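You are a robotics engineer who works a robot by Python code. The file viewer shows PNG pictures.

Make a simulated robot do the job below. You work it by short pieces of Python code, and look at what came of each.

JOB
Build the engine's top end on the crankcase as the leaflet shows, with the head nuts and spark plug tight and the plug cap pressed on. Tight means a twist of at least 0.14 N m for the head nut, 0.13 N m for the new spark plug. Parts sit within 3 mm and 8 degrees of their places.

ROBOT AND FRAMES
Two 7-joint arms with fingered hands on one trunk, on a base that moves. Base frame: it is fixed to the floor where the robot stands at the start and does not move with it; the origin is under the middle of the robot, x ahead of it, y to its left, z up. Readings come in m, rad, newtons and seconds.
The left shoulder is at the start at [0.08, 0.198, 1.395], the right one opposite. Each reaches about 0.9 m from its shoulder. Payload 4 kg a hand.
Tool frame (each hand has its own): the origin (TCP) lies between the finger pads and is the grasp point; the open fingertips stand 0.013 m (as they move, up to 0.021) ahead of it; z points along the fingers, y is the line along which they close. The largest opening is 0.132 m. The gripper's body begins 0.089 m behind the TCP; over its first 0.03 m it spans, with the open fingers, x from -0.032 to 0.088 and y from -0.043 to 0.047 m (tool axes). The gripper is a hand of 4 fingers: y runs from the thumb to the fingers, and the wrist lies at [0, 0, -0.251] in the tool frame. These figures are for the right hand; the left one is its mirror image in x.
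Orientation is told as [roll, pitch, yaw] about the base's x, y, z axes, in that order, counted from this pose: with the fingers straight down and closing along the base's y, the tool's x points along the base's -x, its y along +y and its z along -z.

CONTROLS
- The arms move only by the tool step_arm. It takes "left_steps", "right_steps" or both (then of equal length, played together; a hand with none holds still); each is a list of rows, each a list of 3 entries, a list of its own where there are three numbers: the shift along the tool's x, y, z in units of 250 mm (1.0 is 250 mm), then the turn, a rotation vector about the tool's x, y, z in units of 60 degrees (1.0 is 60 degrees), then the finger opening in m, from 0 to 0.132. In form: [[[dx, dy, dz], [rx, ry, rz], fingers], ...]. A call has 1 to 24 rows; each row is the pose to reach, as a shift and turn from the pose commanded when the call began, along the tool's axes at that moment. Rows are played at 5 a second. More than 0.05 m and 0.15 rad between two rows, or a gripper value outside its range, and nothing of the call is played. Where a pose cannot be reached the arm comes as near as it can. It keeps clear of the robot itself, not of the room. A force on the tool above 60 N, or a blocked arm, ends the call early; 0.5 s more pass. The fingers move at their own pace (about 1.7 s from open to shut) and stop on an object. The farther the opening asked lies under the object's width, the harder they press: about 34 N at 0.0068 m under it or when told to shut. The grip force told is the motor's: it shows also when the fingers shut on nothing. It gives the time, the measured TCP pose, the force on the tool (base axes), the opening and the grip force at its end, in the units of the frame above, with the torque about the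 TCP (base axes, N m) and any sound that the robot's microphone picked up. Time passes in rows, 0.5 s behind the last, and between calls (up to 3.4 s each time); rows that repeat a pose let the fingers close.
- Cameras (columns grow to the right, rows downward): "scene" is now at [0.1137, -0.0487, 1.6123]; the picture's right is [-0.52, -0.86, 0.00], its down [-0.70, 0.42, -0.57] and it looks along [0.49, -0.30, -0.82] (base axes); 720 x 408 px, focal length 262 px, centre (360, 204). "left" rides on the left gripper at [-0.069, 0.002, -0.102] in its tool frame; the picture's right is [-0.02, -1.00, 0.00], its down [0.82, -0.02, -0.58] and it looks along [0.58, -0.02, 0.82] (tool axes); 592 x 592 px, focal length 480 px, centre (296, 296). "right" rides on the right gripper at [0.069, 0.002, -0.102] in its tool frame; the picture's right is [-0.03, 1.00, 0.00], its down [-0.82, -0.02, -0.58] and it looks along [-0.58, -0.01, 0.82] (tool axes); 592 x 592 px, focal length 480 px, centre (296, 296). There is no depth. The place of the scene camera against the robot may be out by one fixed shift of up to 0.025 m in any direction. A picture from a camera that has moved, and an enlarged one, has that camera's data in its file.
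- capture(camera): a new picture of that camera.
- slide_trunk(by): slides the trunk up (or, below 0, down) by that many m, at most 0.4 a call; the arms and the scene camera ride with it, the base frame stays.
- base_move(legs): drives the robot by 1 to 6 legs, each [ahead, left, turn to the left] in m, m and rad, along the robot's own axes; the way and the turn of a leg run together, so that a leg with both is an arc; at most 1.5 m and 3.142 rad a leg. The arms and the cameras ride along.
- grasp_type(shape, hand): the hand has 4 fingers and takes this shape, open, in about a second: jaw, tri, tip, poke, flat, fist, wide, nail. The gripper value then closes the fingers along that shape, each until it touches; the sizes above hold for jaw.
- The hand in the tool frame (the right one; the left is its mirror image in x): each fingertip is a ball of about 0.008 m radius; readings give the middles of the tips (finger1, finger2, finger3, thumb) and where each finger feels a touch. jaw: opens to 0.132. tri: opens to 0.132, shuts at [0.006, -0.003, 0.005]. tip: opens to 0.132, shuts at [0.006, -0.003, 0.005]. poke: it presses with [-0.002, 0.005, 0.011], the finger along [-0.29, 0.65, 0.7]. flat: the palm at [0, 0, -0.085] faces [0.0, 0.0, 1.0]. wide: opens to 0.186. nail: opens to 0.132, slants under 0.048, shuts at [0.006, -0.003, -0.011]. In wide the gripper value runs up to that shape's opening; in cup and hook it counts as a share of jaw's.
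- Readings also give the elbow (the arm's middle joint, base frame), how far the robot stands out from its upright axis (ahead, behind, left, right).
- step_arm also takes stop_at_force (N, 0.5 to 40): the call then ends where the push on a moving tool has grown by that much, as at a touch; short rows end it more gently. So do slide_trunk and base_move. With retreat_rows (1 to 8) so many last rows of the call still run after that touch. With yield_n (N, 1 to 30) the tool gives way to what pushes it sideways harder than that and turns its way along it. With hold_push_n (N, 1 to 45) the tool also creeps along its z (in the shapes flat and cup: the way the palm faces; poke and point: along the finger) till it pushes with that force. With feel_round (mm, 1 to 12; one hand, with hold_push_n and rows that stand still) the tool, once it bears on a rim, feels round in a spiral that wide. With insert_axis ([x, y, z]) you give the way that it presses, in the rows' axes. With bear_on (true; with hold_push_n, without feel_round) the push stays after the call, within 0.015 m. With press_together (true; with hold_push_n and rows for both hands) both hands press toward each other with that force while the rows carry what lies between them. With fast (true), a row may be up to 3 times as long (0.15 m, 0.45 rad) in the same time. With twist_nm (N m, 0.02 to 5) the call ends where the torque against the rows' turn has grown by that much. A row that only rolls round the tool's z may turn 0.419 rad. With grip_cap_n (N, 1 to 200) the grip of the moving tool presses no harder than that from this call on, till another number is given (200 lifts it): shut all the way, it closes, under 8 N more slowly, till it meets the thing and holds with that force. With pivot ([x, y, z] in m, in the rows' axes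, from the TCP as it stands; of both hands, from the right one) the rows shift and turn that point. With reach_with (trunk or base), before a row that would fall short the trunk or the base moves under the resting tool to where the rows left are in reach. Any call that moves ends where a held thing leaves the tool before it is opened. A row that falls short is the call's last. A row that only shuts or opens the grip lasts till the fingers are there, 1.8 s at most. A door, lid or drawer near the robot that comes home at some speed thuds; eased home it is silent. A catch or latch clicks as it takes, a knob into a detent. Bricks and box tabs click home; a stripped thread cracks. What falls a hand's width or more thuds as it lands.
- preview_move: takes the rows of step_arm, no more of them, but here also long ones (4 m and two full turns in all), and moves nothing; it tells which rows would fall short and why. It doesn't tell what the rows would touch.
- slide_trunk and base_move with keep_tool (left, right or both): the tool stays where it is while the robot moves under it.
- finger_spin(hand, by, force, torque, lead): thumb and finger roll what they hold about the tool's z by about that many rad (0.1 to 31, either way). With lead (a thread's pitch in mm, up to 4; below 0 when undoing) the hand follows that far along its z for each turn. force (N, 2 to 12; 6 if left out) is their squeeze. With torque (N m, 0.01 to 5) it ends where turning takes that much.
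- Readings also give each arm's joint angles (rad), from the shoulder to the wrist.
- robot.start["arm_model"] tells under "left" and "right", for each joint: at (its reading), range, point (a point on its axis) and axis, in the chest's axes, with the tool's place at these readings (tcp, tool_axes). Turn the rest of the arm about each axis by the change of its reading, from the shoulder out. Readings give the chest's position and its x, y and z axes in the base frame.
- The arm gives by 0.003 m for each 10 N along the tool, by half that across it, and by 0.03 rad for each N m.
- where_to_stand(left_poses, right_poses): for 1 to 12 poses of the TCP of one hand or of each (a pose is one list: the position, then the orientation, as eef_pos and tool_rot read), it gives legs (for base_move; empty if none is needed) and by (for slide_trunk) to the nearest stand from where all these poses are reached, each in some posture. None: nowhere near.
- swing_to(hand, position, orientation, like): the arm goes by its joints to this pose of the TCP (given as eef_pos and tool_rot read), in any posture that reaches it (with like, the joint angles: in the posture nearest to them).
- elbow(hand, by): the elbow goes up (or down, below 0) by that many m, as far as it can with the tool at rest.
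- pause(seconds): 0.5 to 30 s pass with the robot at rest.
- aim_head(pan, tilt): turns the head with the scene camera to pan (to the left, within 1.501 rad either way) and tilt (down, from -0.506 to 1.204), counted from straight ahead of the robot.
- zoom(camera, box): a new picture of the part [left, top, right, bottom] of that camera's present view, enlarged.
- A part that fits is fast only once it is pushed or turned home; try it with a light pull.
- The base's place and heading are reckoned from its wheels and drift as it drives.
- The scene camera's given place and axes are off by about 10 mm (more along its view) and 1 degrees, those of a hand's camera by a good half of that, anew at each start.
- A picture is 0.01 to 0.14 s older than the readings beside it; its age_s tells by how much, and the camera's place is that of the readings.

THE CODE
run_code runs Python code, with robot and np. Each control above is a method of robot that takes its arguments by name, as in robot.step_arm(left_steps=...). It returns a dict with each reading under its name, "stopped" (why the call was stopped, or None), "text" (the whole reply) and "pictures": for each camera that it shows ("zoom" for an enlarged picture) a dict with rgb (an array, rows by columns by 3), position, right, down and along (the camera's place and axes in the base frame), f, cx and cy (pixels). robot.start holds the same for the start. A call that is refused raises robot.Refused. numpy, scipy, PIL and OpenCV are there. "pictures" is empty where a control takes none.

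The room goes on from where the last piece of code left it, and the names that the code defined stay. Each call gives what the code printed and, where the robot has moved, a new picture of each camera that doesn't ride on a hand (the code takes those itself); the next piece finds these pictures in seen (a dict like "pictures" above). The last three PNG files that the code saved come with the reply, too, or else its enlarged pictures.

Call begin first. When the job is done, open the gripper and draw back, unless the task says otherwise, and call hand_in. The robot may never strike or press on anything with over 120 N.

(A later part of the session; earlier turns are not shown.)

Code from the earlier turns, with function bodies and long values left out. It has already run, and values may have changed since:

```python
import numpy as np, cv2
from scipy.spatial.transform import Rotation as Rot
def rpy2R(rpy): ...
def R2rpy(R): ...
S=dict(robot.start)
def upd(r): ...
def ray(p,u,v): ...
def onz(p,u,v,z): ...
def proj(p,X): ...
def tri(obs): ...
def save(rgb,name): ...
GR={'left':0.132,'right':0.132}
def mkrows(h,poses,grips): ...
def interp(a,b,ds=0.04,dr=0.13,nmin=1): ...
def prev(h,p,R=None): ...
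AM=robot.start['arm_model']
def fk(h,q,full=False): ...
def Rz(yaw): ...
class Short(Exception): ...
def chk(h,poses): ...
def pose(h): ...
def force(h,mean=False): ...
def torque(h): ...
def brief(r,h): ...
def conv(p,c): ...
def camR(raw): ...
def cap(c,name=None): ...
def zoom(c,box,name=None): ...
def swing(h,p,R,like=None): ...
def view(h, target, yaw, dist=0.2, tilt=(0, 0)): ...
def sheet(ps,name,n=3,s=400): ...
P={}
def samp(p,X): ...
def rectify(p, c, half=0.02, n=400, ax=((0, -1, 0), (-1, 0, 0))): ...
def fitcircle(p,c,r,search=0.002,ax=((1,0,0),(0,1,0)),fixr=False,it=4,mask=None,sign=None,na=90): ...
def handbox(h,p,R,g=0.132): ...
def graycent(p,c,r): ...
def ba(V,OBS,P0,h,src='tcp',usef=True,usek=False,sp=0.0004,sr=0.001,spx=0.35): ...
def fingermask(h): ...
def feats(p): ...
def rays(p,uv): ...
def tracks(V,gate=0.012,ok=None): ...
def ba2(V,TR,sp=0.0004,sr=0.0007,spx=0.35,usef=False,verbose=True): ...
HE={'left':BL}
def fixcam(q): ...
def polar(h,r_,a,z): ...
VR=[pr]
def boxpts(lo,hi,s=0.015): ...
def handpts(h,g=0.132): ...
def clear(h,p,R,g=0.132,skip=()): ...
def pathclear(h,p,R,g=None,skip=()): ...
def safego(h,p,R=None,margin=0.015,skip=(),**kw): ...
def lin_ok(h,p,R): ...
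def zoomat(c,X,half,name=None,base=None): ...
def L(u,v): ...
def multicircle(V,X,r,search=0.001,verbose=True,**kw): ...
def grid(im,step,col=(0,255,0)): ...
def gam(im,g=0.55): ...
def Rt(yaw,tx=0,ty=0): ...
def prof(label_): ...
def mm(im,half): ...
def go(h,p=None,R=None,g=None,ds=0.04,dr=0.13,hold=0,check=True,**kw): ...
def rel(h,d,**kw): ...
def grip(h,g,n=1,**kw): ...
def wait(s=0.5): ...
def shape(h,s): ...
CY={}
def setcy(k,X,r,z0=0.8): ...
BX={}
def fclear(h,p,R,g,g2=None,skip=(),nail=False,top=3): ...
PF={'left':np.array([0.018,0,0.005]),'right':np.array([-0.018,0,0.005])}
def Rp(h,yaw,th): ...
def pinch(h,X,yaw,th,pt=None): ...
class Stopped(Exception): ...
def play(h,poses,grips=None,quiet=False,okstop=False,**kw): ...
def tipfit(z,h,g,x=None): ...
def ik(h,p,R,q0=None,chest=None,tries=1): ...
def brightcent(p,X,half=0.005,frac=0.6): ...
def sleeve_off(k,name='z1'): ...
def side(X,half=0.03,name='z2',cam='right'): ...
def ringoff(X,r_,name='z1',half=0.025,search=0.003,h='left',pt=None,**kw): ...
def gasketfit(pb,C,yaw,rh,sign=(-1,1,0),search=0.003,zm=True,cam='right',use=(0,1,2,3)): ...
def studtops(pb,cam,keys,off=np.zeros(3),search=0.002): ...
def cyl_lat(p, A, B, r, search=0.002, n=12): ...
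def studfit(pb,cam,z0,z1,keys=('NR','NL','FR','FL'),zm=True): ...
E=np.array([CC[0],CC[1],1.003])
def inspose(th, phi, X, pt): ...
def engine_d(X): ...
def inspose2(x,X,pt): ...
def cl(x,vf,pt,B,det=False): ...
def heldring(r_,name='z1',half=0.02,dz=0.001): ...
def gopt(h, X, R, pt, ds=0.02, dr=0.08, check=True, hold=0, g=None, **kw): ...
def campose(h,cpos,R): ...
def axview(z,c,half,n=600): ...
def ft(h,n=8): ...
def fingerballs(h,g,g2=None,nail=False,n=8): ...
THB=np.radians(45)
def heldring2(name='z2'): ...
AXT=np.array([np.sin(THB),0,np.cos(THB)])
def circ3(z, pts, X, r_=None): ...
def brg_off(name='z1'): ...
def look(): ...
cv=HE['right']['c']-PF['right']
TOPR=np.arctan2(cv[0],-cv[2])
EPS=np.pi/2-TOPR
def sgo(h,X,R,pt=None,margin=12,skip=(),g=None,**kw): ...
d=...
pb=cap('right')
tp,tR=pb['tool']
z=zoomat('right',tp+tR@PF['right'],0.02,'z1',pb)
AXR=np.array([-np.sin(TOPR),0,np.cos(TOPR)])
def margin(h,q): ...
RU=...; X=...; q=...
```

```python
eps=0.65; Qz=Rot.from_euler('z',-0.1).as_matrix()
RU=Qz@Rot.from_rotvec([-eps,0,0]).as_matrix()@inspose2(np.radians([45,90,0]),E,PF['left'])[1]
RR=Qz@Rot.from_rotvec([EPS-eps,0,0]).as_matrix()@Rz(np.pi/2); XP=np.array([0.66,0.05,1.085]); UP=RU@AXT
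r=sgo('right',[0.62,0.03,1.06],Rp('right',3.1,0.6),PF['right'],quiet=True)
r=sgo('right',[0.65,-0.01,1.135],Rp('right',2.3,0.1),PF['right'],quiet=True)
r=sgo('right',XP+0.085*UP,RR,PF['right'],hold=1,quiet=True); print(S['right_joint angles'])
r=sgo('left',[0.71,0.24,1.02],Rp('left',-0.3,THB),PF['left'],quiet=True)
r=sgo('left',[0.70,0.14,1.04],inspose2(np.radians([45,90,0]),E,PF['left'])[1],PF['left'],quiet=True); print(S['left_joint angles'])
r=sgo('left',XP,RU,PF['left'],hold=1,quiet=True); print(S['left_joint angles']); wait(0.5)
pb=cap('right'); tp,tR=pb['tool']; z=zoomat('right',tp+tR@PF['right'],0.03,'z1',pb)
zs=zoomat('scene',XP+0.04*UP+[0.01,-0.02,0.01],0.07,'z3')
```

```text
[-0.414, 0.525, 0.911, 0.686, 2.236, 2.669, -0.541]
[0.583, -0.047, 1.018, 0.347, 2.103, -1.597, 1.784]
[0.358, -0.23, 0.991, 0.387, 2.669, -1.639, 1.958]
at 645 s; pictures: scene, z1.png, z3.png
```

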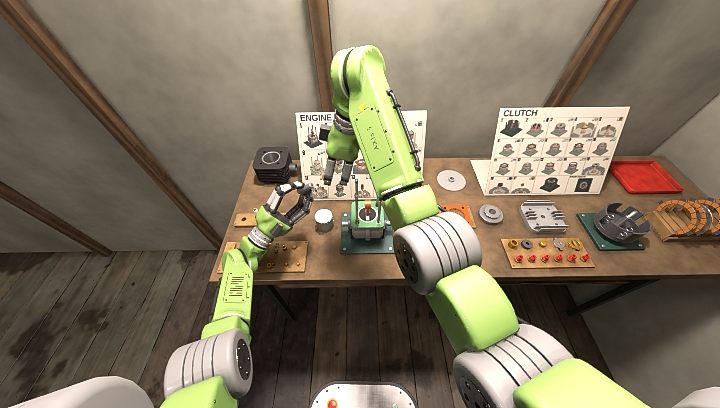

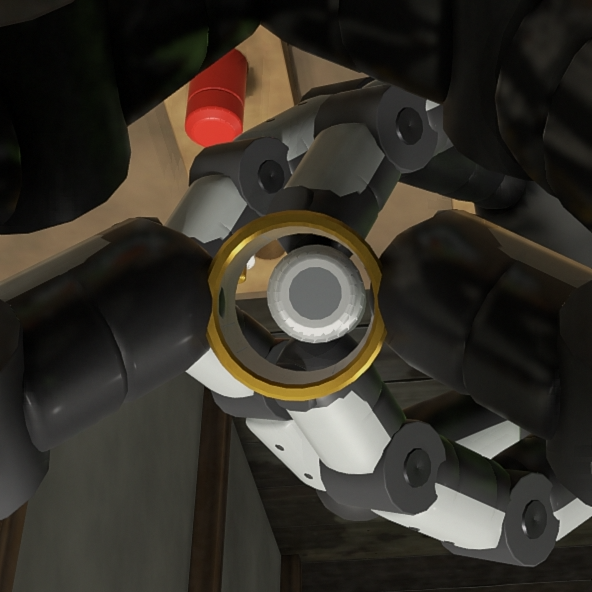

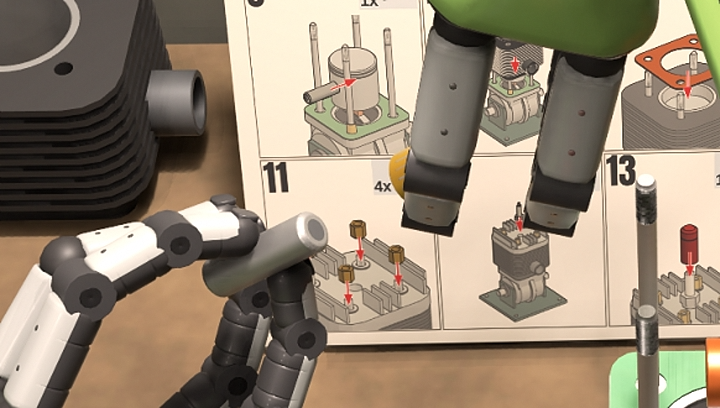

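```python
def basis(ax):
    a1=np.cross(ax,[0,0,1.]) if abs(ax[2])<0.95 else np.cross(ax,[0,1.,0]); a1/=np.linalg.norm(a1); return a1,np.cross(ax,a1)
def disc(z,X,ax,r_,search=0.002,size=True,starts=((0,0),),**kw):
    b=basis(ax); best=None
    for s in starts:
        c,rr,e=fitcircle(z,X+s[0]*b[0]+s[1]*b[1],r_,search,ax=b,fixr=True,**kw); c,rr,e=fitcircle(z,c,r_,0.0005,ax=b,**kw)
        sc=e+0.3*abs(rr-r_)
        if best is None or sc<best[0]: best=(sc,c,rr,e)
    _,c,rr,e=best
    return (z['position']+(c-z['position'])*r_/rr if size else c),rr,e
ST9=[(a,b) for a in(-0.002,0,0.002) for b in(-0.002,0,0.002)]
pl=cap('left'); tl,Rl=pl['tool']; zl=zoomat('left',tl+Rl@(PF['left']-0.0215*AXT),0.012,None,pl)
rear,rr,e=disc(zl,tl+Rl@(PF['left']-0.0215*AXT),Rl@AXT,0.004,0.0012,starts=ST9); print('rear',Rl.T@(rear-tl),rr,e)
def thread_off(name='z1'):
    pb=cap('right'); tp,tR=pb['tool']; ax=tR@AXR; c0=tp+tR@PF['right']; z=zoomat('right',c0,0.013,name,pb)
    tr,rr,e=disc(z,c0-0.003*ax,ax,0.009,0.001); 
    ld,rl,el=disc(z,tr+0.0172*ax,ax,0.0078,0.0007,size=False,starts=[(a,b) for a in(-0.0007,0,0.0007) for b in(-0.0007,0,0.0007)])
    tl,Rl=pose('left'); fr,rf,ef=disc(z,tl+Rl@(PF['left']+0.0255*AXT),ax,0.004,0.0012,starts=ST9)
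    d=fr-ld; print('brg r %.2f %.2f'%(rr*1e3,rl*1e3),'tilt',((ld-tr)-ax*(ax@(ld-tr)))*1e3,'pin r %.2f e %.3f'%(rf*1e3,ef*1e3),'gap %.1f'%(d@ax*1e3),'lat',(d-ax*(d@ax))*1e3)
    return d-ax*(d@ax),d@ax,ax,fr
lat,gap,ax,fr=thread_off(); print('pin len',np.linalg.norm(fr-rear),(fr-rear)/np.linalg.norm(fr-rear),-ax,Rl.T@(fr-tl))
r=rel('right',lat+ax*(gap-0.012),ds=0.006,hold=1,stop_at_force=3,quiet=True); wait(0.5)
lat,gap,ax,fr=thread_off(); print('pin len',np.linalg.norm(fr-rear),(fr-rear)/np.linalg.norm(fr-rear),-ax,Rl.T@(fr-tl))
zs=zoomat('scene',XP+0.03*UP+[0.01,-0.02,0.01],0.05,'z3')
```

```text
rear [ 0.0024 -0.0012 -0.0115] 0.0040400860602136 1.693760396073319e-05
brg r 8.80 7.94 tilt [-0.0815  0.2862  0.3646] pin r 3.99 e 0.020 gap 43.3 lat [-2.9118 -1.2944 -2.08  ]
pin len 0.04790089695839596 [-0.1264 -0.8269  0.548 ] [-0.0795 -0.7926  0.6045] [0.0376 0.002  0.0209]
brg r 8.81 7.81 tilt [ 0.3851 -0.2572 -0.2846] pin r 3.94 e 0.017 gap 13.0 lat [3.5164 0.7761 1.4855]
pin len 0.045987716136024245 [-0.0532 -0.8     0.5977] [-0.0811 -0.7916  0.6056] [ 0.034  -0.0009  0.0219]
at 647 s; pictures: scene, z1.png, z3.png
```

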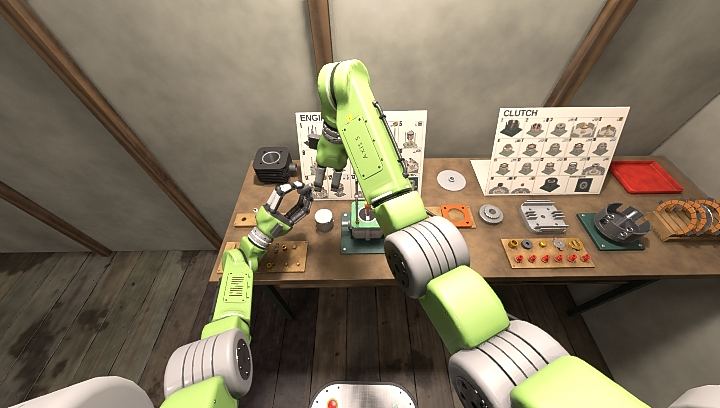

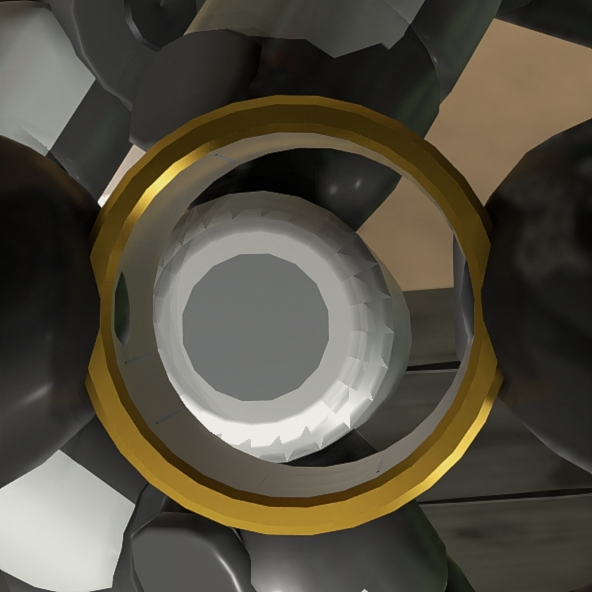

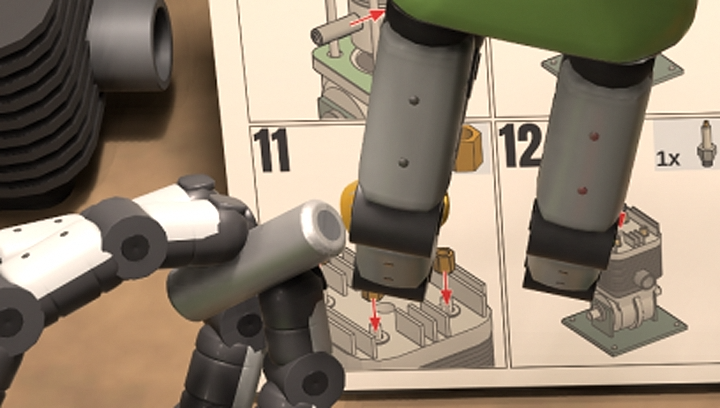

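```python
def thread_off(name='z1',guess=None):
    pb=cap('right'); tp,tR=pb['tool']; ax=tR@AXR; c0=tp+tR@PF['right']; z=zoomat('right',c0,0.014,name,pb)
    ld,rl,el=disc(z,c0+0.0142*ax,ax,0.0078,0.0007,size=False,starts=[(a,b) for a in(-0.0007,0,0.0007) for b in(-0.0007,0,0.0007)])
    tl,Rl=pose('left'); g0=tl+Rl@np.array([0.035,0,0.0215]); g0=ld+ax*((g0-ld)@ax)
    fr,rf,ef=disc(z,g0,ax,0.004,0.0012,starts=ST9,sign=(1,1,1))
    d=fr-ld; print('brg r %.2f'%(rl*1e3),'lead',tR.T@(ld-tp),'pin r %.2f e %.3f'%(rf*1e3,ef*1e3),'gap %.1f'%(d@ax*1e3),'lat',(d-ax*(d@ax))*1e3,'front',Rl.T@(fr-tl))
    return d-ax*(d@ax),d@ax,ax,fr
r=rel('right',lat*0.9+ax*0.005,ds=0.003,hold=1,stop_at_force=3,quiet=True); wait(0.5)
lat,gap,ax,fr=thread_off()
r=rel('right',lat*0.9+ax*(gap-0.003),ds=0.003,hold=1,stop_at_force=3,quiet=True); wait(0.5)
for i in range(3):
    lat,gap,ax,fr=thread_off()
    if np.linalg.norm(lat)<0.0005: break
    r=rel('right',lat*0.8,hold=1,quiet=True); wait(0.5)
zs=zoomat('scene',XP+0.03*UP+[0.01,-0.02,0.01],0.05,'z3')
```

```text
brg r 7.79 lead [-0.0276  0.0001  0.0155] pin r 3.99 e 0.014 gap 10.4 lat [ 0.0367 -0.2689 -0.3469] front [ 0.034  -0.0005  0.0221]
brg r 7.70 lead [-0.0275  0.      0.0155] pin r 3.98 e 0.017 gap 3.3 lat [-0.2206  0.136   0.148 ] front [ 0.0343 -0.0006  0.0213]
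at 650 s; pictures: scene, z1.png, z3.png
```

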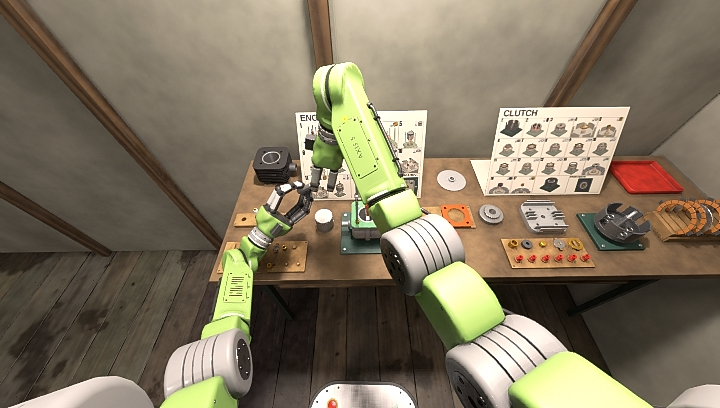

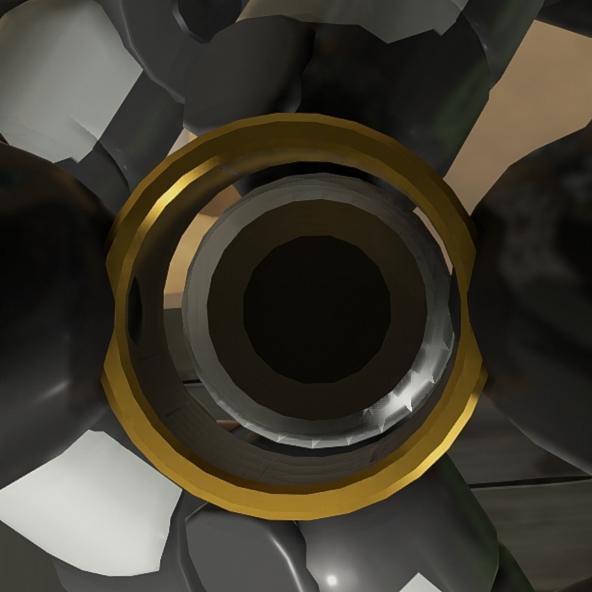

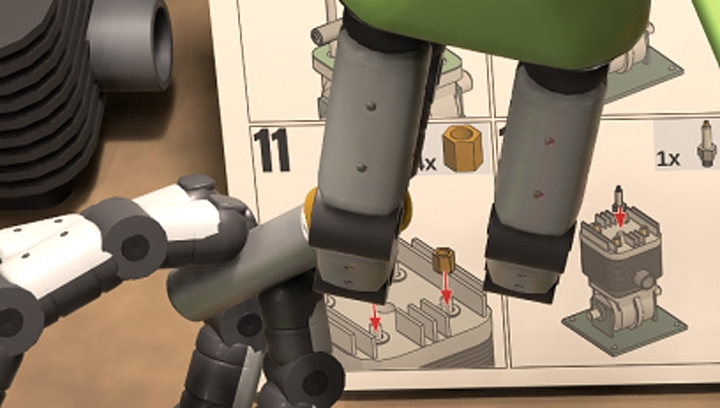

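```python
r=rel('right',lat*0.5+ax*0.008,ds=0.0012,hold=1,stop_at_force=2.5); wait(0.5)
if not r['stopped']: r=rel('right',ax*0.008,ds=0.0012,hold=1,stop_at_force=2.5); wait(0.5)
print(force('right',True),force('left',True))
lat,gap,ax,fr=thread_off()
pl=cap('left'); tl,Rl=pl['tool']; zl=zoomat('left',tl+Rl@PF['left'],0.025,'z2',pl)
```

```text
R t=652.2 pos [0.6548 0.0048 1.1047] rpy [-0.003 -0.224  1.472] F [ 0.8 -0.6 -1.3]  T [ 0.    0.   -0.01] w 0.0043 gf 4.5
   | left_touch: [-, [0.0193, 0.007, 0.0032], [0.0185, -0.0081, 0.0054], -] | right_touch: [-, [-0.0196, 0.0101, 0.0036], [-0.0182, -0.0089, 0.005], -]
R t=654.8 pos [0.6564 0.0096 1.0999] rpy [-0.003 -0.225  1.47 ] F [-0.3  0.3 -0.6]  T [0.04 0.01 0.  ] w 0.0043 gf 5.2
   | left_touch: [-, [0.0183, 0.0076, 0.0039], [0.0179, -0.0077, 0.0052], -] | right_touch: [-, [-0.019, 0.0104, 0.0036], [-0.0182, -0.0094, 0.0051], -]
[ 0.0595 -0.0785 -0.38  ] [ 0.3804  0.305  -0.65  ]
brg r 7.69 lead [-0.0266 -0.0005  0.0163] pin r 4.03 e 0.017 gap -12.8 lat [-0.2121  0.8722  1.1107] front [ 0.0346 -0.0004  0.0232]
at 655 s; pictures: scene, z1.png, z2.png
```

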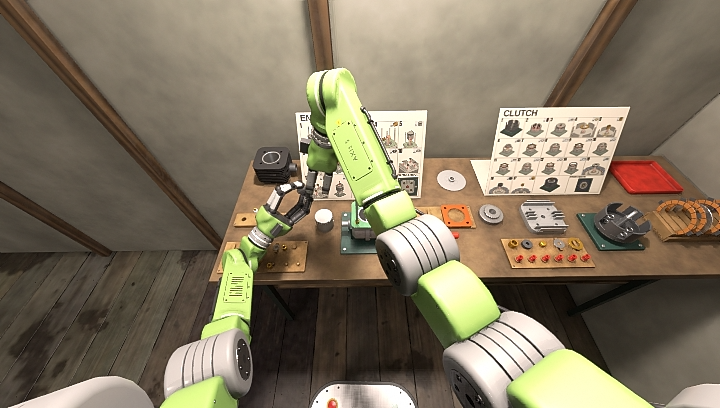

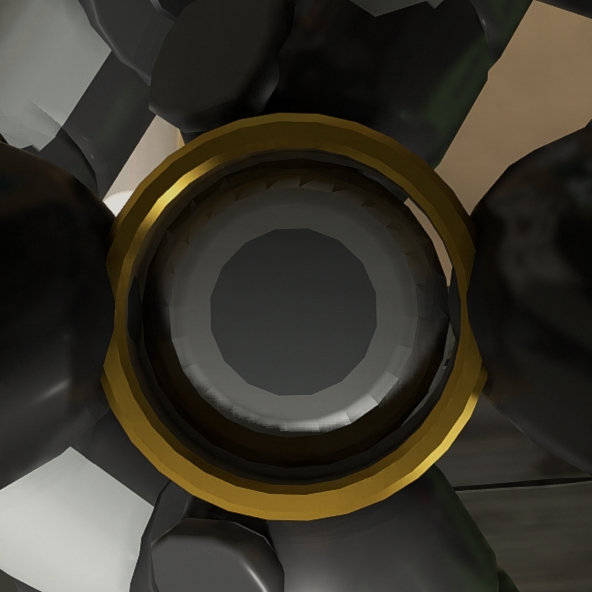

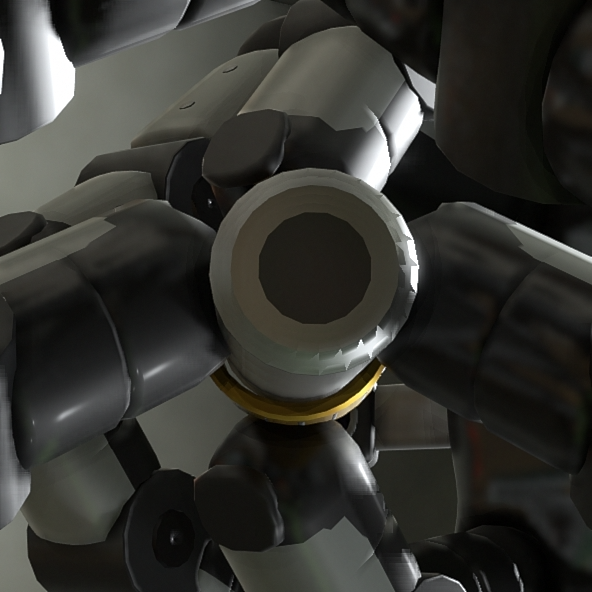

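```python
r=grip('right',0.03,n=4,quiet=True); wait(1.0)
r=rel('right',-ax*0.05,ds=0.006,hold=1,quiet=True); wait(0.5)
zs=zoomat('scene',XP+0.015*UP+[0.01,-0.02,0.01],0.04,'z3')
zr=zoomat('right',XP+0.02*UP,0.02,'z1')
```

```text
at 661 s; pictures: scene, z3.png, z1.png
```

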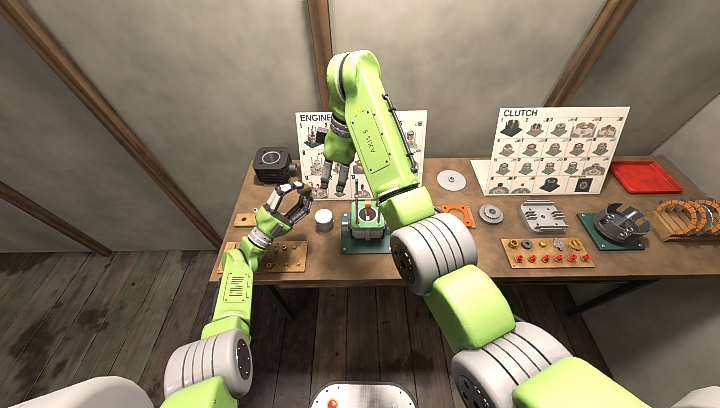

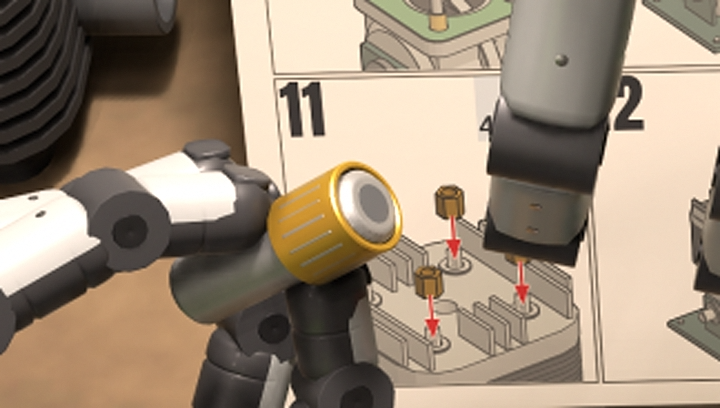

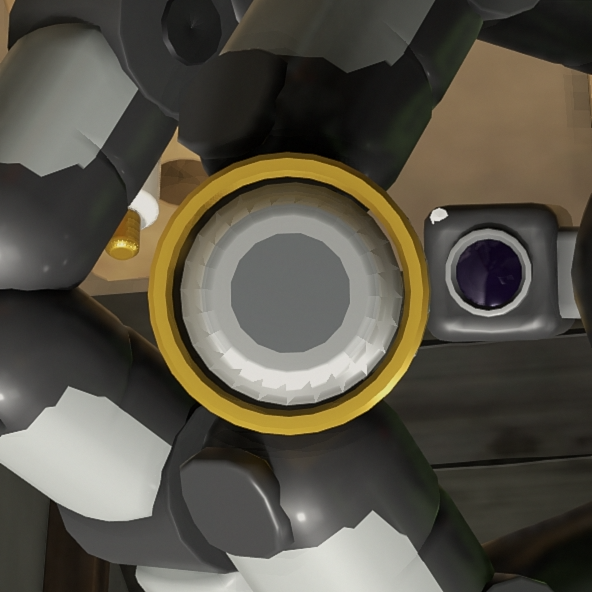

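```python
tl,Rl=pose('left')
fr,rf,ef=disc(zr,tl+Rl@np.array([0.0344,-0.0005,0.022]),UP,0.004,0.0012,starts=ST9,sign=(1,1,1)); print('front',Rl.T@(fr-tl),rf)
pl=cap('left'); tl,Rl=pl['tool']; zl=zoomat('left',tl+Rl@(PF['left']-0.0215*AXT),0.012,None,pl)
rear,rr,e=disc(zl,tl+Rl@(PF['left']-0.0215*AXT),Rl@AXT,0.004,0.0012,starts=ST9); print('rear',Rl.T@(rear-tl),rr,e)
BX['wrench']=([0.555,-0.385,0.8],[0.595,-0.245,0.985])
r=sgo('right',[0.668,-0.12,1.15],Rt(np.pi/2,0.3),g=0.05,quiet=True)
r=sgo('right',[0.668,-0.24,1.09],Rt(np.pi/2,0.7),quiet=True); print(S['right_joint angles'])
for D in(0.22,0.25):
  for yaw in(1.3,1.57,1.85):
    for t in(0.6,0.75,0.9):
        p,R=campose('right',E+[0,-D,0.0],rpy2R([0,-t,yaw])); ok=lin_ok('right',p,R)
        print(D,yaw,t,p,fclear('right',p,R,0.05,top=2),ok)
```

```text
front [0.0321 0.0017 0.0237] 0.003990057772466726
rear [ 0.0024 -0.0012 -0.0115] 0.004040219687834505 1.6194566539073122e-05
[0.175, 0.386, 0.84, 0.675, 2.868, 2.555, -0.974]
0.22 1.3 0.6 [ 0.7016 -0.2359  0.9632] [(32.9, 'shaft'), (33.7, 'wrench')] False
0.22 1.3 0.75 [ 0.7028 -0.2313  0.979 ] [(36.1, 'wrench'), (41.5, 'shaft')] False
0.22 1.3 0.9 [ 0.7035 -0.229   0.9953] [(39.9, 'wrench'), (49.1, 'shaft')] False
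0.22 1.57 0.6 [ 0.6744 -0.2305  0.9632] [(15.3, 'wrench'), (34.0, 'shaft')] False
0.22 1.57 0.75 [ 0.6744 -0.2257  0.979 ] [(18.3, 'wrench'), (43.7, 'shaft')] False
0.22 1.57 0.9 [ 0.6744 -0.2233  0.9953] [(22.4, 'wrench'), (50.6, 'stNR')] False
0.22 1.85 0.6 [ 0.6457 -0.2327  0.9632] [(-3.2, 'wrench'), (31.5, 'shaft')] True
0.22 1.85 0.75 [ 0.6444 -0.2281  0.979 ] [(0.3, 'wrench'), (39.0, 'shaft')] True
0.22 1.85 0.9 [ 0.6437 -0.2258  0.9953] [(1.3, 'wrench'), (47.1, 'shaft')] False
0.25 1.3 0.6 [ 0.7016 -0.2659  0.9632] [(33.7, 'wrench'), (51.4, 'shaft')] False
0.25 1.3 0.75 [ 0.7028 -0.2613  0.979 ] [(36.1, 'wrench'), (62.5, 'shaft')] False
0.25 1.3 0.9 [ 0.7035 -0.259   0.9953] [(39.9, 'wrench'), (70.9, 'shaft')] False
0.25 1.57 0.6 [ 0.6744 -0.2605  0.9632] [(15.3, 'wrench'), (53.1, 'shaft')] False
0.25 1.57 0.75 [ 0.6744 -0.2557  0.979 ] [(18.3, 'wrench'), (63.9, 'shaft')] False
0.25 1.57 0.9 [ 0.6744 -0.2533  0.9953] [(22.4, 'wrench'), (73.1, 'shaft')] False
0.25 1.85 0.6 [ 0.6457 -0.2627  0.9632] [(-5.5, 'wrench'), (48.8, 'shaft')] True
0.25 1.85 0.75 [ 0.6444 -0.2581  0.979 ] [(0.3, 'wrench'), (60.4, 'shaft')] True
0.25 1.85 0.9 [ 0.6437 -0.2558  0.9953] [(1.3, 'wrench'), (68.1, 'shaft')] True
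at 664 s; pictures: scene, 1298_zoom.png
```

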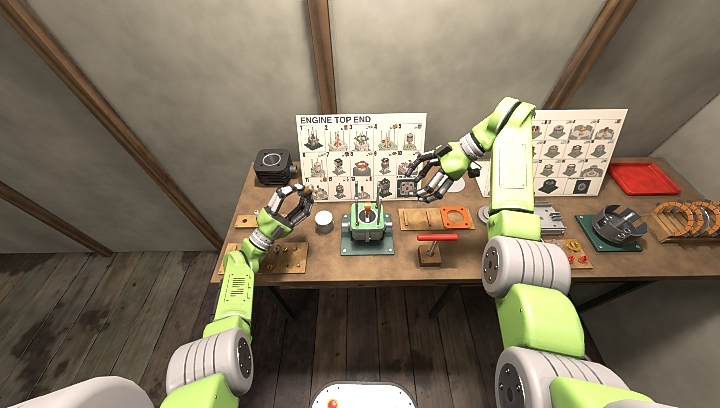

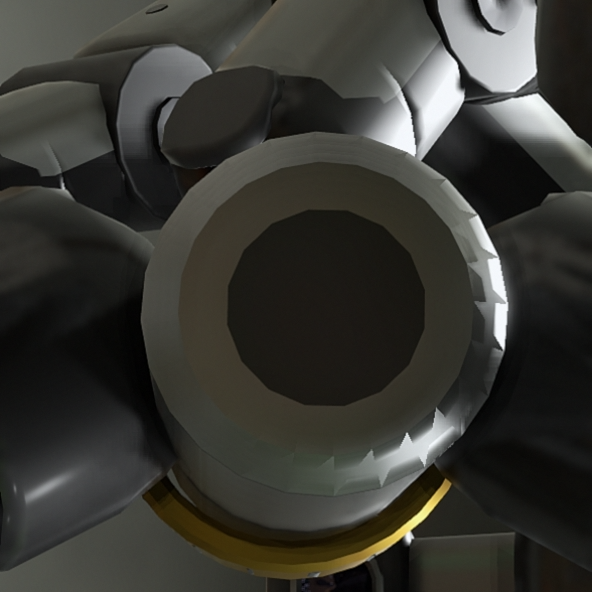

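```python
a,b=VR[1],VR[2]
for ob in([(a,540,150),(b,436,207)],[(a,428,14),(b,457,12)],[(a,441,58),(b,411,84)]): print(*tri(ob))
BX['wrench']=([0.562,-0.36,0.8],[0.584,-0.225,0.981]); BX['holder']=([0.548,-0.32,0.8],[0.602,-0.255,0.885])
for D in(0.25,0.29):
  for yaw in(1.65,1.72,1.8):
    for t in(0.75,0.88):
        p,R=campose('right',E+[0,-D,0.0],rpy2R([0,-t,yaw])); ok=lin_ok('right',p,R)
        print(D,yaw,t,p,fclear('right',p,R,0.04,top=2),ok)
```

```text
[ 0.5761 -0.2509  0.9746] [0.0003010942331948922, 0.0003010942331948706]
[ 0.5775 -0.3555  0.9787] [0.0015634977585641152, 0.0015634977585641512]
[ 0.5781 -0.3047  0.886 ] [0.00040202259617737443, 0.0004020225961772883]
0.25 1.65 0.75 [ 0.6657 -0.2555  0.979 ] [(27.4, 'wrench'), (62.5, 'shaft')] False
0.25 1.65 0.88 [ 0.6656 -0.2533  0.9931] [(30.4, 'wrench'), (70.4, 'shaft')] False
0.25 1.72 0.75 [ 0.6582 -0.2559  0.979 ] [(22.9, 'wrench'), (61.6, 'shaft')] False
0.25 1.72 0.88 [ 0.6579 -0.2537  0.9931] [(25.2, 'wrench'), (69.2, 'shaft')] False
0.25 1.8 0.75 [ 0.6497 -0.257   0.979 ] [(17.7, 'wrench'), (61.2, 'shaft')] True
0.25 1.8 0.88 [ 0.6492 -0.2549  0.9931] [(19.0, 'wrench'), (68.5, 'shaft')] False
0.29 1.65 0.75 [ 0.6657 -0.2955  0.979 ] [(27.4, 'wrench'), (78.1, 'holder')] False
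0.29 1.65 0.88 [ 0.6656 -0.2933  0.9931] [(30.4, 'wrench'), (90.0, 'holder')] False
0.29 1.72 0.75 [ 0.6582 -0.2959  0.979 ] [(22.9, 'wrench'), (75.1, 'holder')] True
0.29 1.72 0.88 [ 0.6579 -0.2937  0.9931] [(25.2, 'wrench'), (87.5, 'holder')] False
0.29 1.8 0.75 [ 0.6497 -0.297   0.979 ] [(17.7, 'wrench'), (72.4, 'holder')] True
0.29 1.8 0.88 [ 0.6492 -0.2949  0.9931] [(19.0, 'wrench'), (85.1, 'holder')] True
at 664 s; pictures: scene
```

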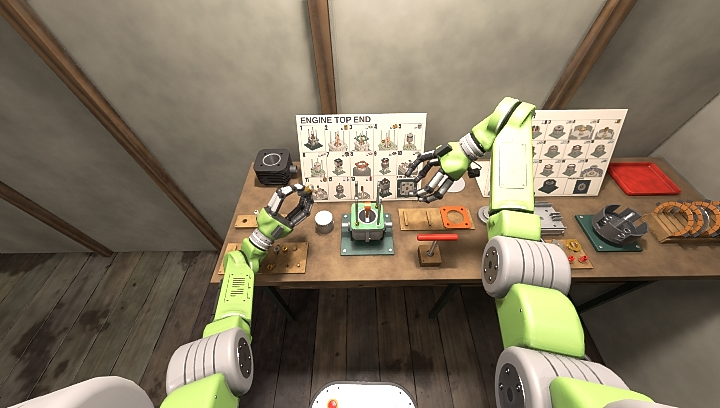

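```python
BX['wrench']=([0.568,-0.368,0.8],[0.586,-0.243,0.985])
p,R=campose('right',E+[0,-0.29,0.0],rpy2R([0,-0.76,1.73]))
r=sgo('right',p+[0.01,0,0.06],R,quiet=True); r=sgo('right',p,R,ds=0.01,hold=1,quiet=True,stop_at_force=5)
REAR=np.array([0.0024,-0.0012,-0.0115]); PAX=np.array([0.016,0.0007,0.016]); PAX/=np.linalg.norm(PAX); PFR=REAR+0.046*PAX
RI=inspose2(np.radians([45.0,95,-3.0]),E,PF['left'])[1]; print(RI@PAX)
RI0=inspose2(np.radians([45.0,92,4.0]),E,PF['left'])[1]; print(RI0@PAX)
r=gopt('left',E+[0,0.075,0.0],RI0,PFR,ds=0.012,dr=0.05,hold=1,quiet=True)
r=gopt('left',E+[0,0.024,0],inspose2(np.radians([45.0,95,0.0]),E,PF['left'])[1],PFR,ds=0.005,hold=1,stop_at_force=3); wait(0.5)
zr=side(E,0.02); zs=zoom('scene',[335,190,385,218],'z3'); print(zr['position']-E)
```

```text
[-0.0073 -0.9965 -0.0829]
[ 0.0014 -0.9992  0.0389]
L t=674.6 pos [ 0.6769 -0.0495  1.0023] rpy [-1.51   0.055  0.788] F [-0.2  0.5 -0.5]  T [ 0.04 -0.02  0.01] w 0.003 gf 10.4
   | left_touch: [-, [0.0191, 0.0073, 0.004], [0.0183, -0.008, 0.005], -]
[ 0.     -0.2884  0.0021]
at 675 s; pictures: scene, z2.png, z3.png
```

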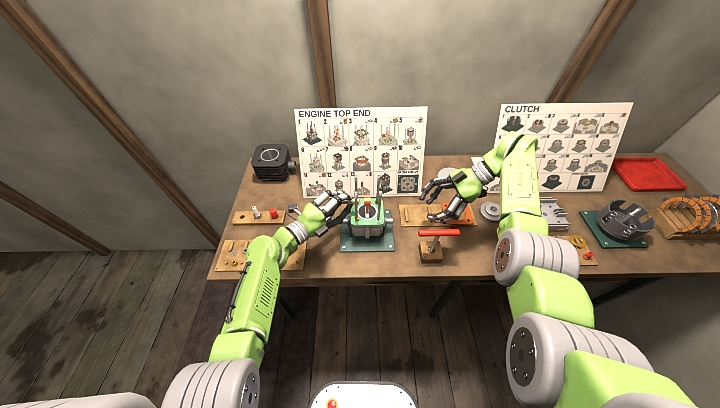

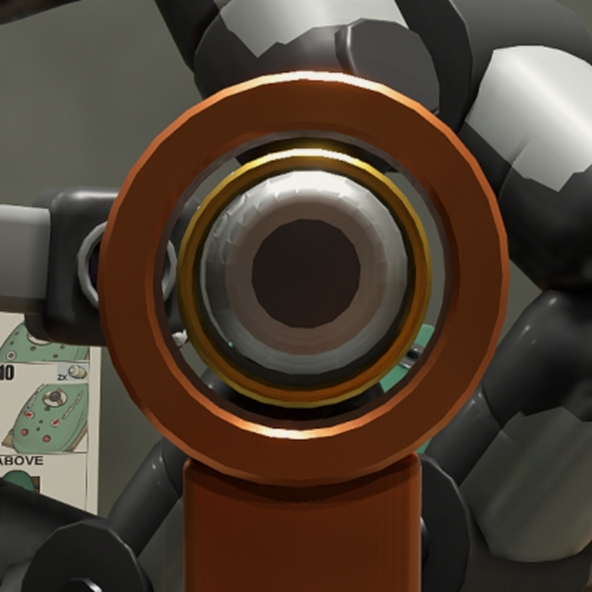

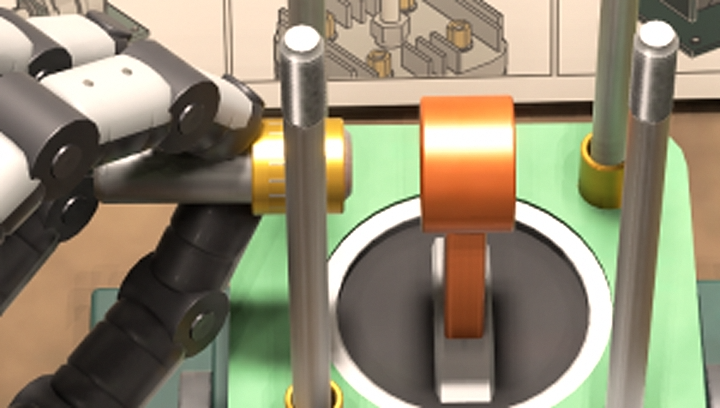

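```python
def axis_off(name='z2',r_=0.004,vn=None):
    z=side(E,0.02,name); tl,Rl=pose('left'); fr=tl+Rl@PFR; Y=np.array([0,1.,0])
    ce,re,ee=disc(z,E+[0,-0.0085,0],Y,0.0135,0.0012,size=False,starts=ST9,mask=lambda t:np.abs(np.cos(t))>0.5)
    cp,rp,ep=disc(z,np.array([ce[0],fr[1],ce[2]]),Y,0.004,0.0012,size=False,starts=ST9)
    d=(ce-cp)*[1,0,1]; print('eye',(ce-E)*1e3,'%.2f'%(re*1e3),'pin',(cp-E)*1e3,'%.2f'%(rp*1e3),'off',d*1e3)
    return d
d=axis_off(None)
r=rel('left',d+[0,-0.012,0],ds=0.002,hold=1,stop_at_force=3,quiet=True); wait(0.5)
for i in range(4):
    d=axis_off()
    if np.linalg.norm(d-[0,0,-0.0002])<0.00035: break
    r=rel('left',(d+[0,0,0.0002])*0.8,hold=1,quiet=True); wait(0.5)
r=rel('left',[0,-0.007,0],ds=0.001,hold=1,stop_at_force=2.5); r=wait(0.5); brief(r,'left')
d=axis_off(); zs=zoom('scene',[335,190,385,218],'z3')
```

```text
eye [ 0.3126 -8.5     1.0925] 13.47 pin [ 0.6317 24.391   1.4892] 3.96 off [-0.3192 -0.     -0.3967]
eye [ 0.3381 -8.5     1.0522] 13.46 pin [ 0.2907 13.1276  1.6998] 3.98 off [ 0.0474 -0.     -0.6476]
eye [ 0.3335 -8.5     1.074 ] 13.46 pin [ 0.4235 11.9306  0.7906] 3.97 off [-0.09   -0.      0.2834]
eye [ 0.3165 -8.5     1.0819] 13.46 pin [ 0.4324 11.9306  0.8006] 3.97 off [-0.1158 -0.      0.2812]
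eye [ 0.3105 -8.5     1.0548] 13.47 pin [-0.206 12.463  1.948] 3.97 off [ 0.5165 -0.     -0.8932]
L t=683.4 pos [ 0.6778 -0.069   1.0029] rpy [-1.51   0.056  0.789] F [-0.2  0.3 -0.8]  T [0.03 0.01 0.  ] w 0.003 gf 9.9
   | left_touch: [-, [0.019, 0.0068, 0.0047], [0.0172, -0.0079, 0.0049], -]
L t=683.9 pos [ 0.6778 -0.069   1.0028] rpy [-1.51   0.056  0.789] F [-0.   1.3 -0.8] mF [-0.18 -0.19 -0.71] T [0.01 0.01 0.06] w 0.003 gf 10.7
   | left_touch: [-, [0.0193, 0.0072, 0.0041], [0.0176, -0.0075, 0.0052], -]
eye [ 0.3352 -8.5     1.0754] 13.46 pin [0.8633 4.8018 1.3222] 3.97 off [-0.528  -0.     -0.2468]
at 684 s; pictures: scene, z2.png, z3.png
```

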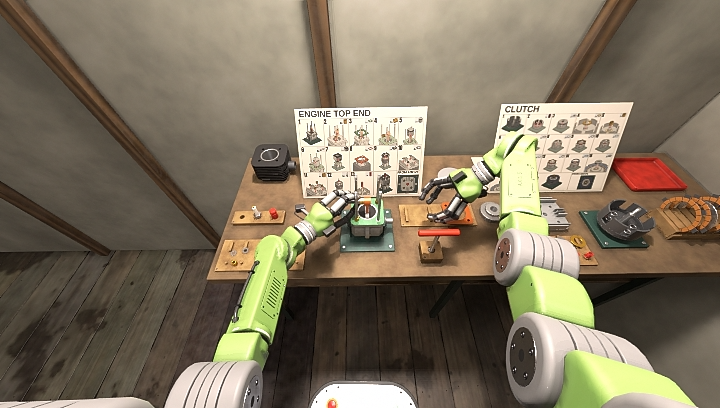

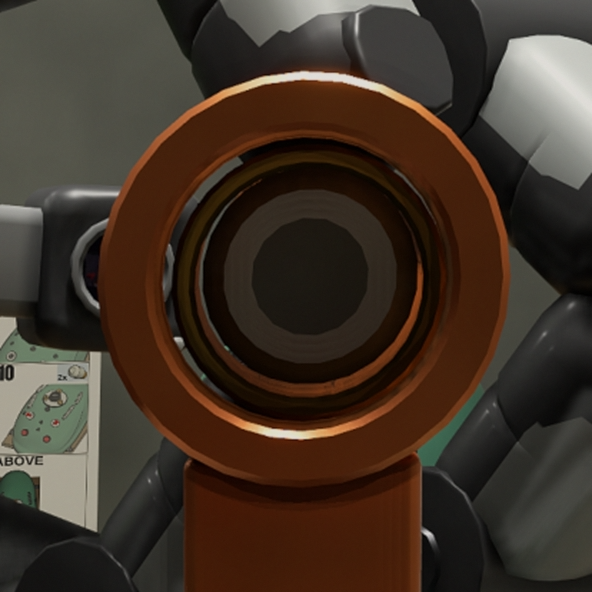

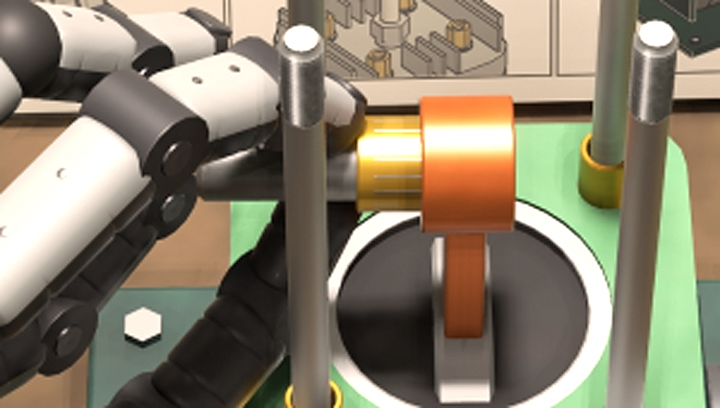

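```python
r=rel('left',[-0.0003,-0.005,0],ds=0.001,hold=1,stop_at_force=3); 
if not r['stopped']: r=rel('left',[0,-0.0045,0],ds=0.0007,hold=1,stop_at_force=3)
ft('left',4)
d=axis_off(); zs=zoom('scene',[335,190,385,218],'z3')
```

```text
L t=685.5 pos [ 0.6766 -0.0737  1.0025] rpy [-1.51   0.056  0.789] F [-0.1 -0.3 -0.2]  T [-0.   -0.03  0.03] w 0.003 gf 10.2
   | left_touch: [-, [0.0189, 0.0065, 0.0042], [0.0182, -0.0083, 0.005], -]
   (cmd reset; err 0.0017 0.004)
L t=687.7 pos [ 0.6773 -0.0769  1.0034] rpy [-1.508  0.054  0.786] F [ 0.5  0.9 -0.5]  T [ 0.03 -0.01  0.  ] w 0.0017 gf 9.4
   | left_touch: [-, [0.0183, 0.0081, 0.0061], [0.0193, -0.0079, 0.0039], -] | stopped in row 8 (left hand): the force on the tool changed by as much as was asked; the commanded pose now lies on the row's line, as far along as the tool got
F [ 0.82  1.14 -0.89] T [ 0.077 -0.044 -0.03 ] [None, [0.0187, 0.008, 0.0062], [0.0192, -0.0069, 0.0038], None]
eye [ 0.311  -8.5     1.0758] 13.47 pin [-0.7914 -3.1124  1.5759] 3.99 off [ 1.1024 -0.     -0.5001]
at 690 s; pictures: scene, z2.png, z3.png
```

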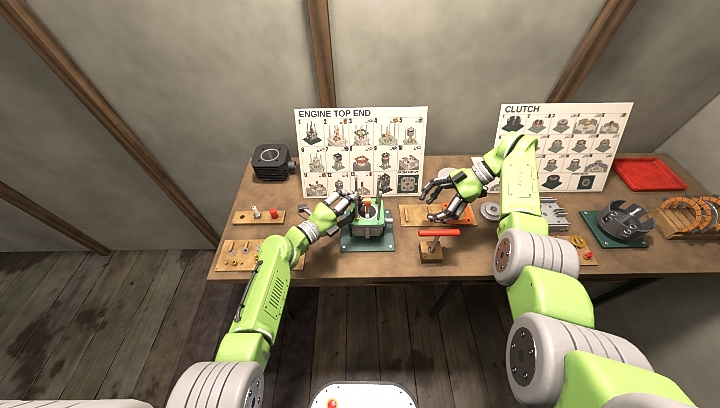

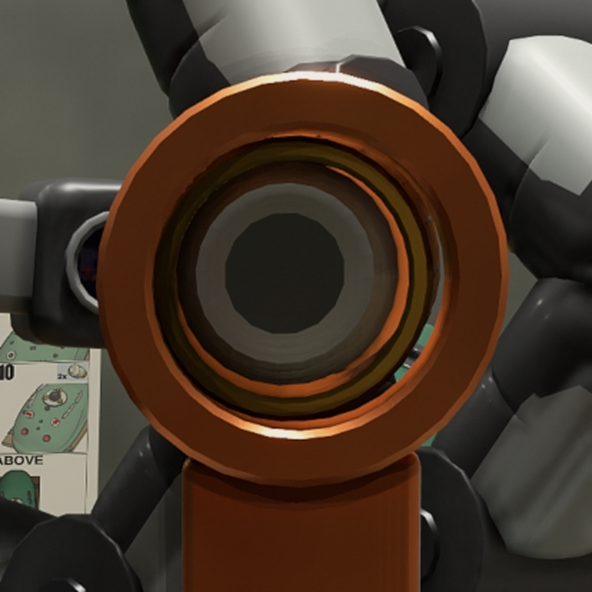

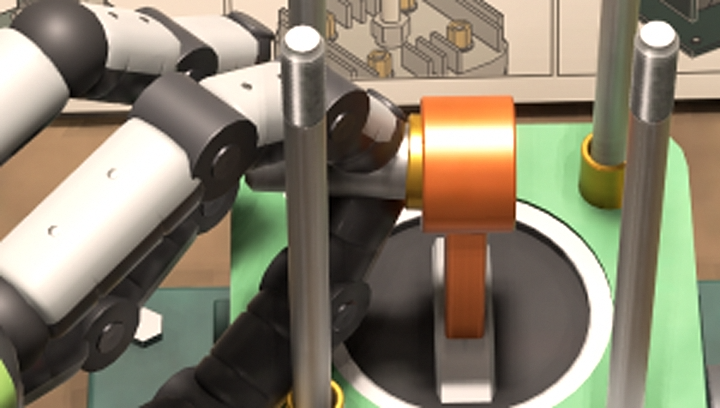

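```python
o=[]
r=rel('left',[0.0006,0.002,-0.0009],ds=0.0007,hold=1,okstop=True); wait(0.5); d=axis_off(); o.append(zoom('scene',[345,195,380,215])['rgb'])
r=rel('left',[0,0.003,0],ds=0.0007,hold=1,okstop=True); wait(0.5); d=axis_off(); o.append(zoom('scene',[345,195,380,215])['rgb'])
save(np.vstack(o),'sh.png')
```

```text
L t=690.9 pos [ 0.678  -0.0741  1.0015] rpy [-1.51   0.056  0.788] F [-2.1  0.2 -0.6]  T [ 0.01 -0.01 -0.02] w 0.0018 gf 10.0
   | left_touch: [-, [0.0204, 0.0069, 0.0089], [0.0203, -0.0068, 0.0092], -]
eye [ 0.3111 -8.5     1.0229] 13.47 pin [-0.9586 -0.2649  1.0097] 3.97 off [ 1.2696 -0.      0.0132]
L t=692.7 pos [ 0.6773 -0.0721  1.0032] rpy [-1.51   0.056  0.788] F [-0.8 -0.2  0. ]  T [-0.01 -0.02 -0.02] w 0.0015 gf 9.7
   | left_touch: [-, [0.0218, 0.0062, 0.009], [0.0193, -0.0077, 0.0087], -]
eye [ 0.3521 -8.5     1.0493] 13.47 pin [-0.6999  1.7141  1.0951] 3.97 off [ 1.0519 -0.     -0.0458]
at 693 s; pictures: scene, z2.png, sh.png
```

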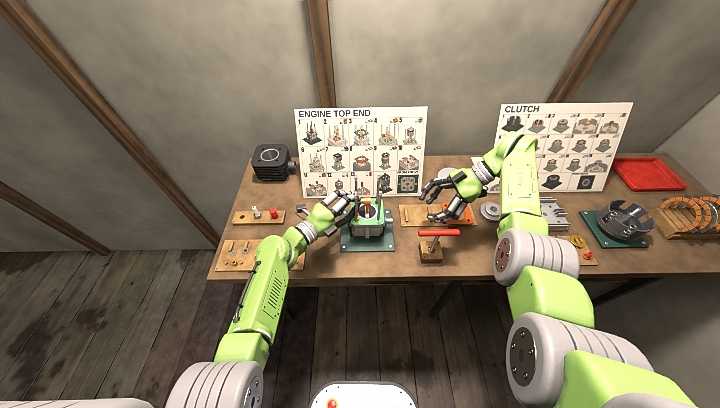

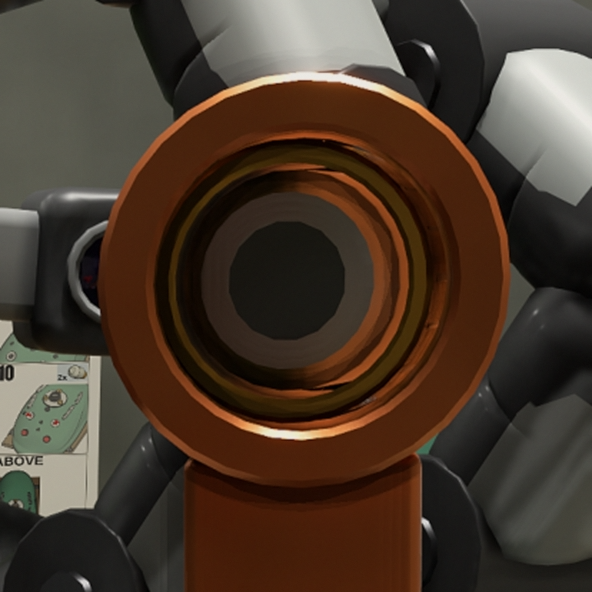

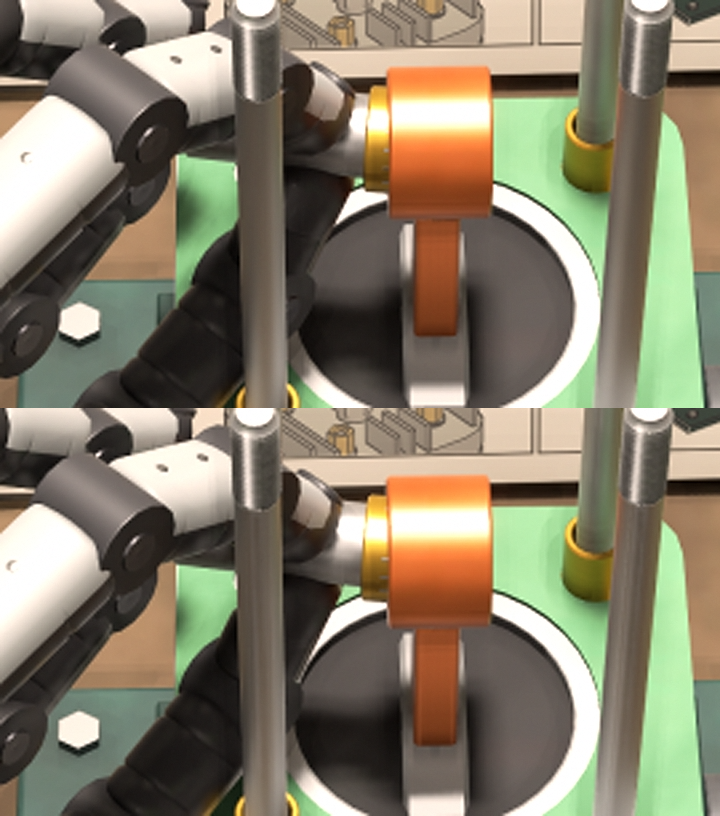

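```python
r=wait(0.5); print(r['left_fingertips'],r['left_touch'],force('left',True))
pl=cap('left'); tl,Rl=pl['tool']; zl=zoomat('left',tl+Rl@(PF['left']-0.01*AXT),0.025,None,pl); save(axview(zl,tl+Rl@(PF['left']-0.01*AXT),0.022,700),'z1.png')
rear,rr,e=disc(zl,tl+Rl@REAR,Rl@AXT,0.004,0.0015,starts=[(a,b) for a in np.arange(-0.006,0.0061,0.002) for b in(-0.002,0,0.002)]); print('rear',Rl.T@(rear-tl),rr,e,(rear-E)*1e3)
```

```text
[[-0.0182, 0.004, 0.003], [0.0178, 0.0087, 0.0038], [0.0178, -0.0099, 0.0039], [-0.0186, -0.0036, 0.0037]] [None, [0.0212, 0.0066, 0.009], [0.02, -0.0075, 0.009], None] [-0.1787 -0.1138 -0.51  ]
rear [ 0.0052 -0.0013 -0.0143] 0.003999901156148877 2.3300416929608212e-05 [-4.1292 47.2537  2.6797]
at 694 s; pictures: scene, z1.png
```

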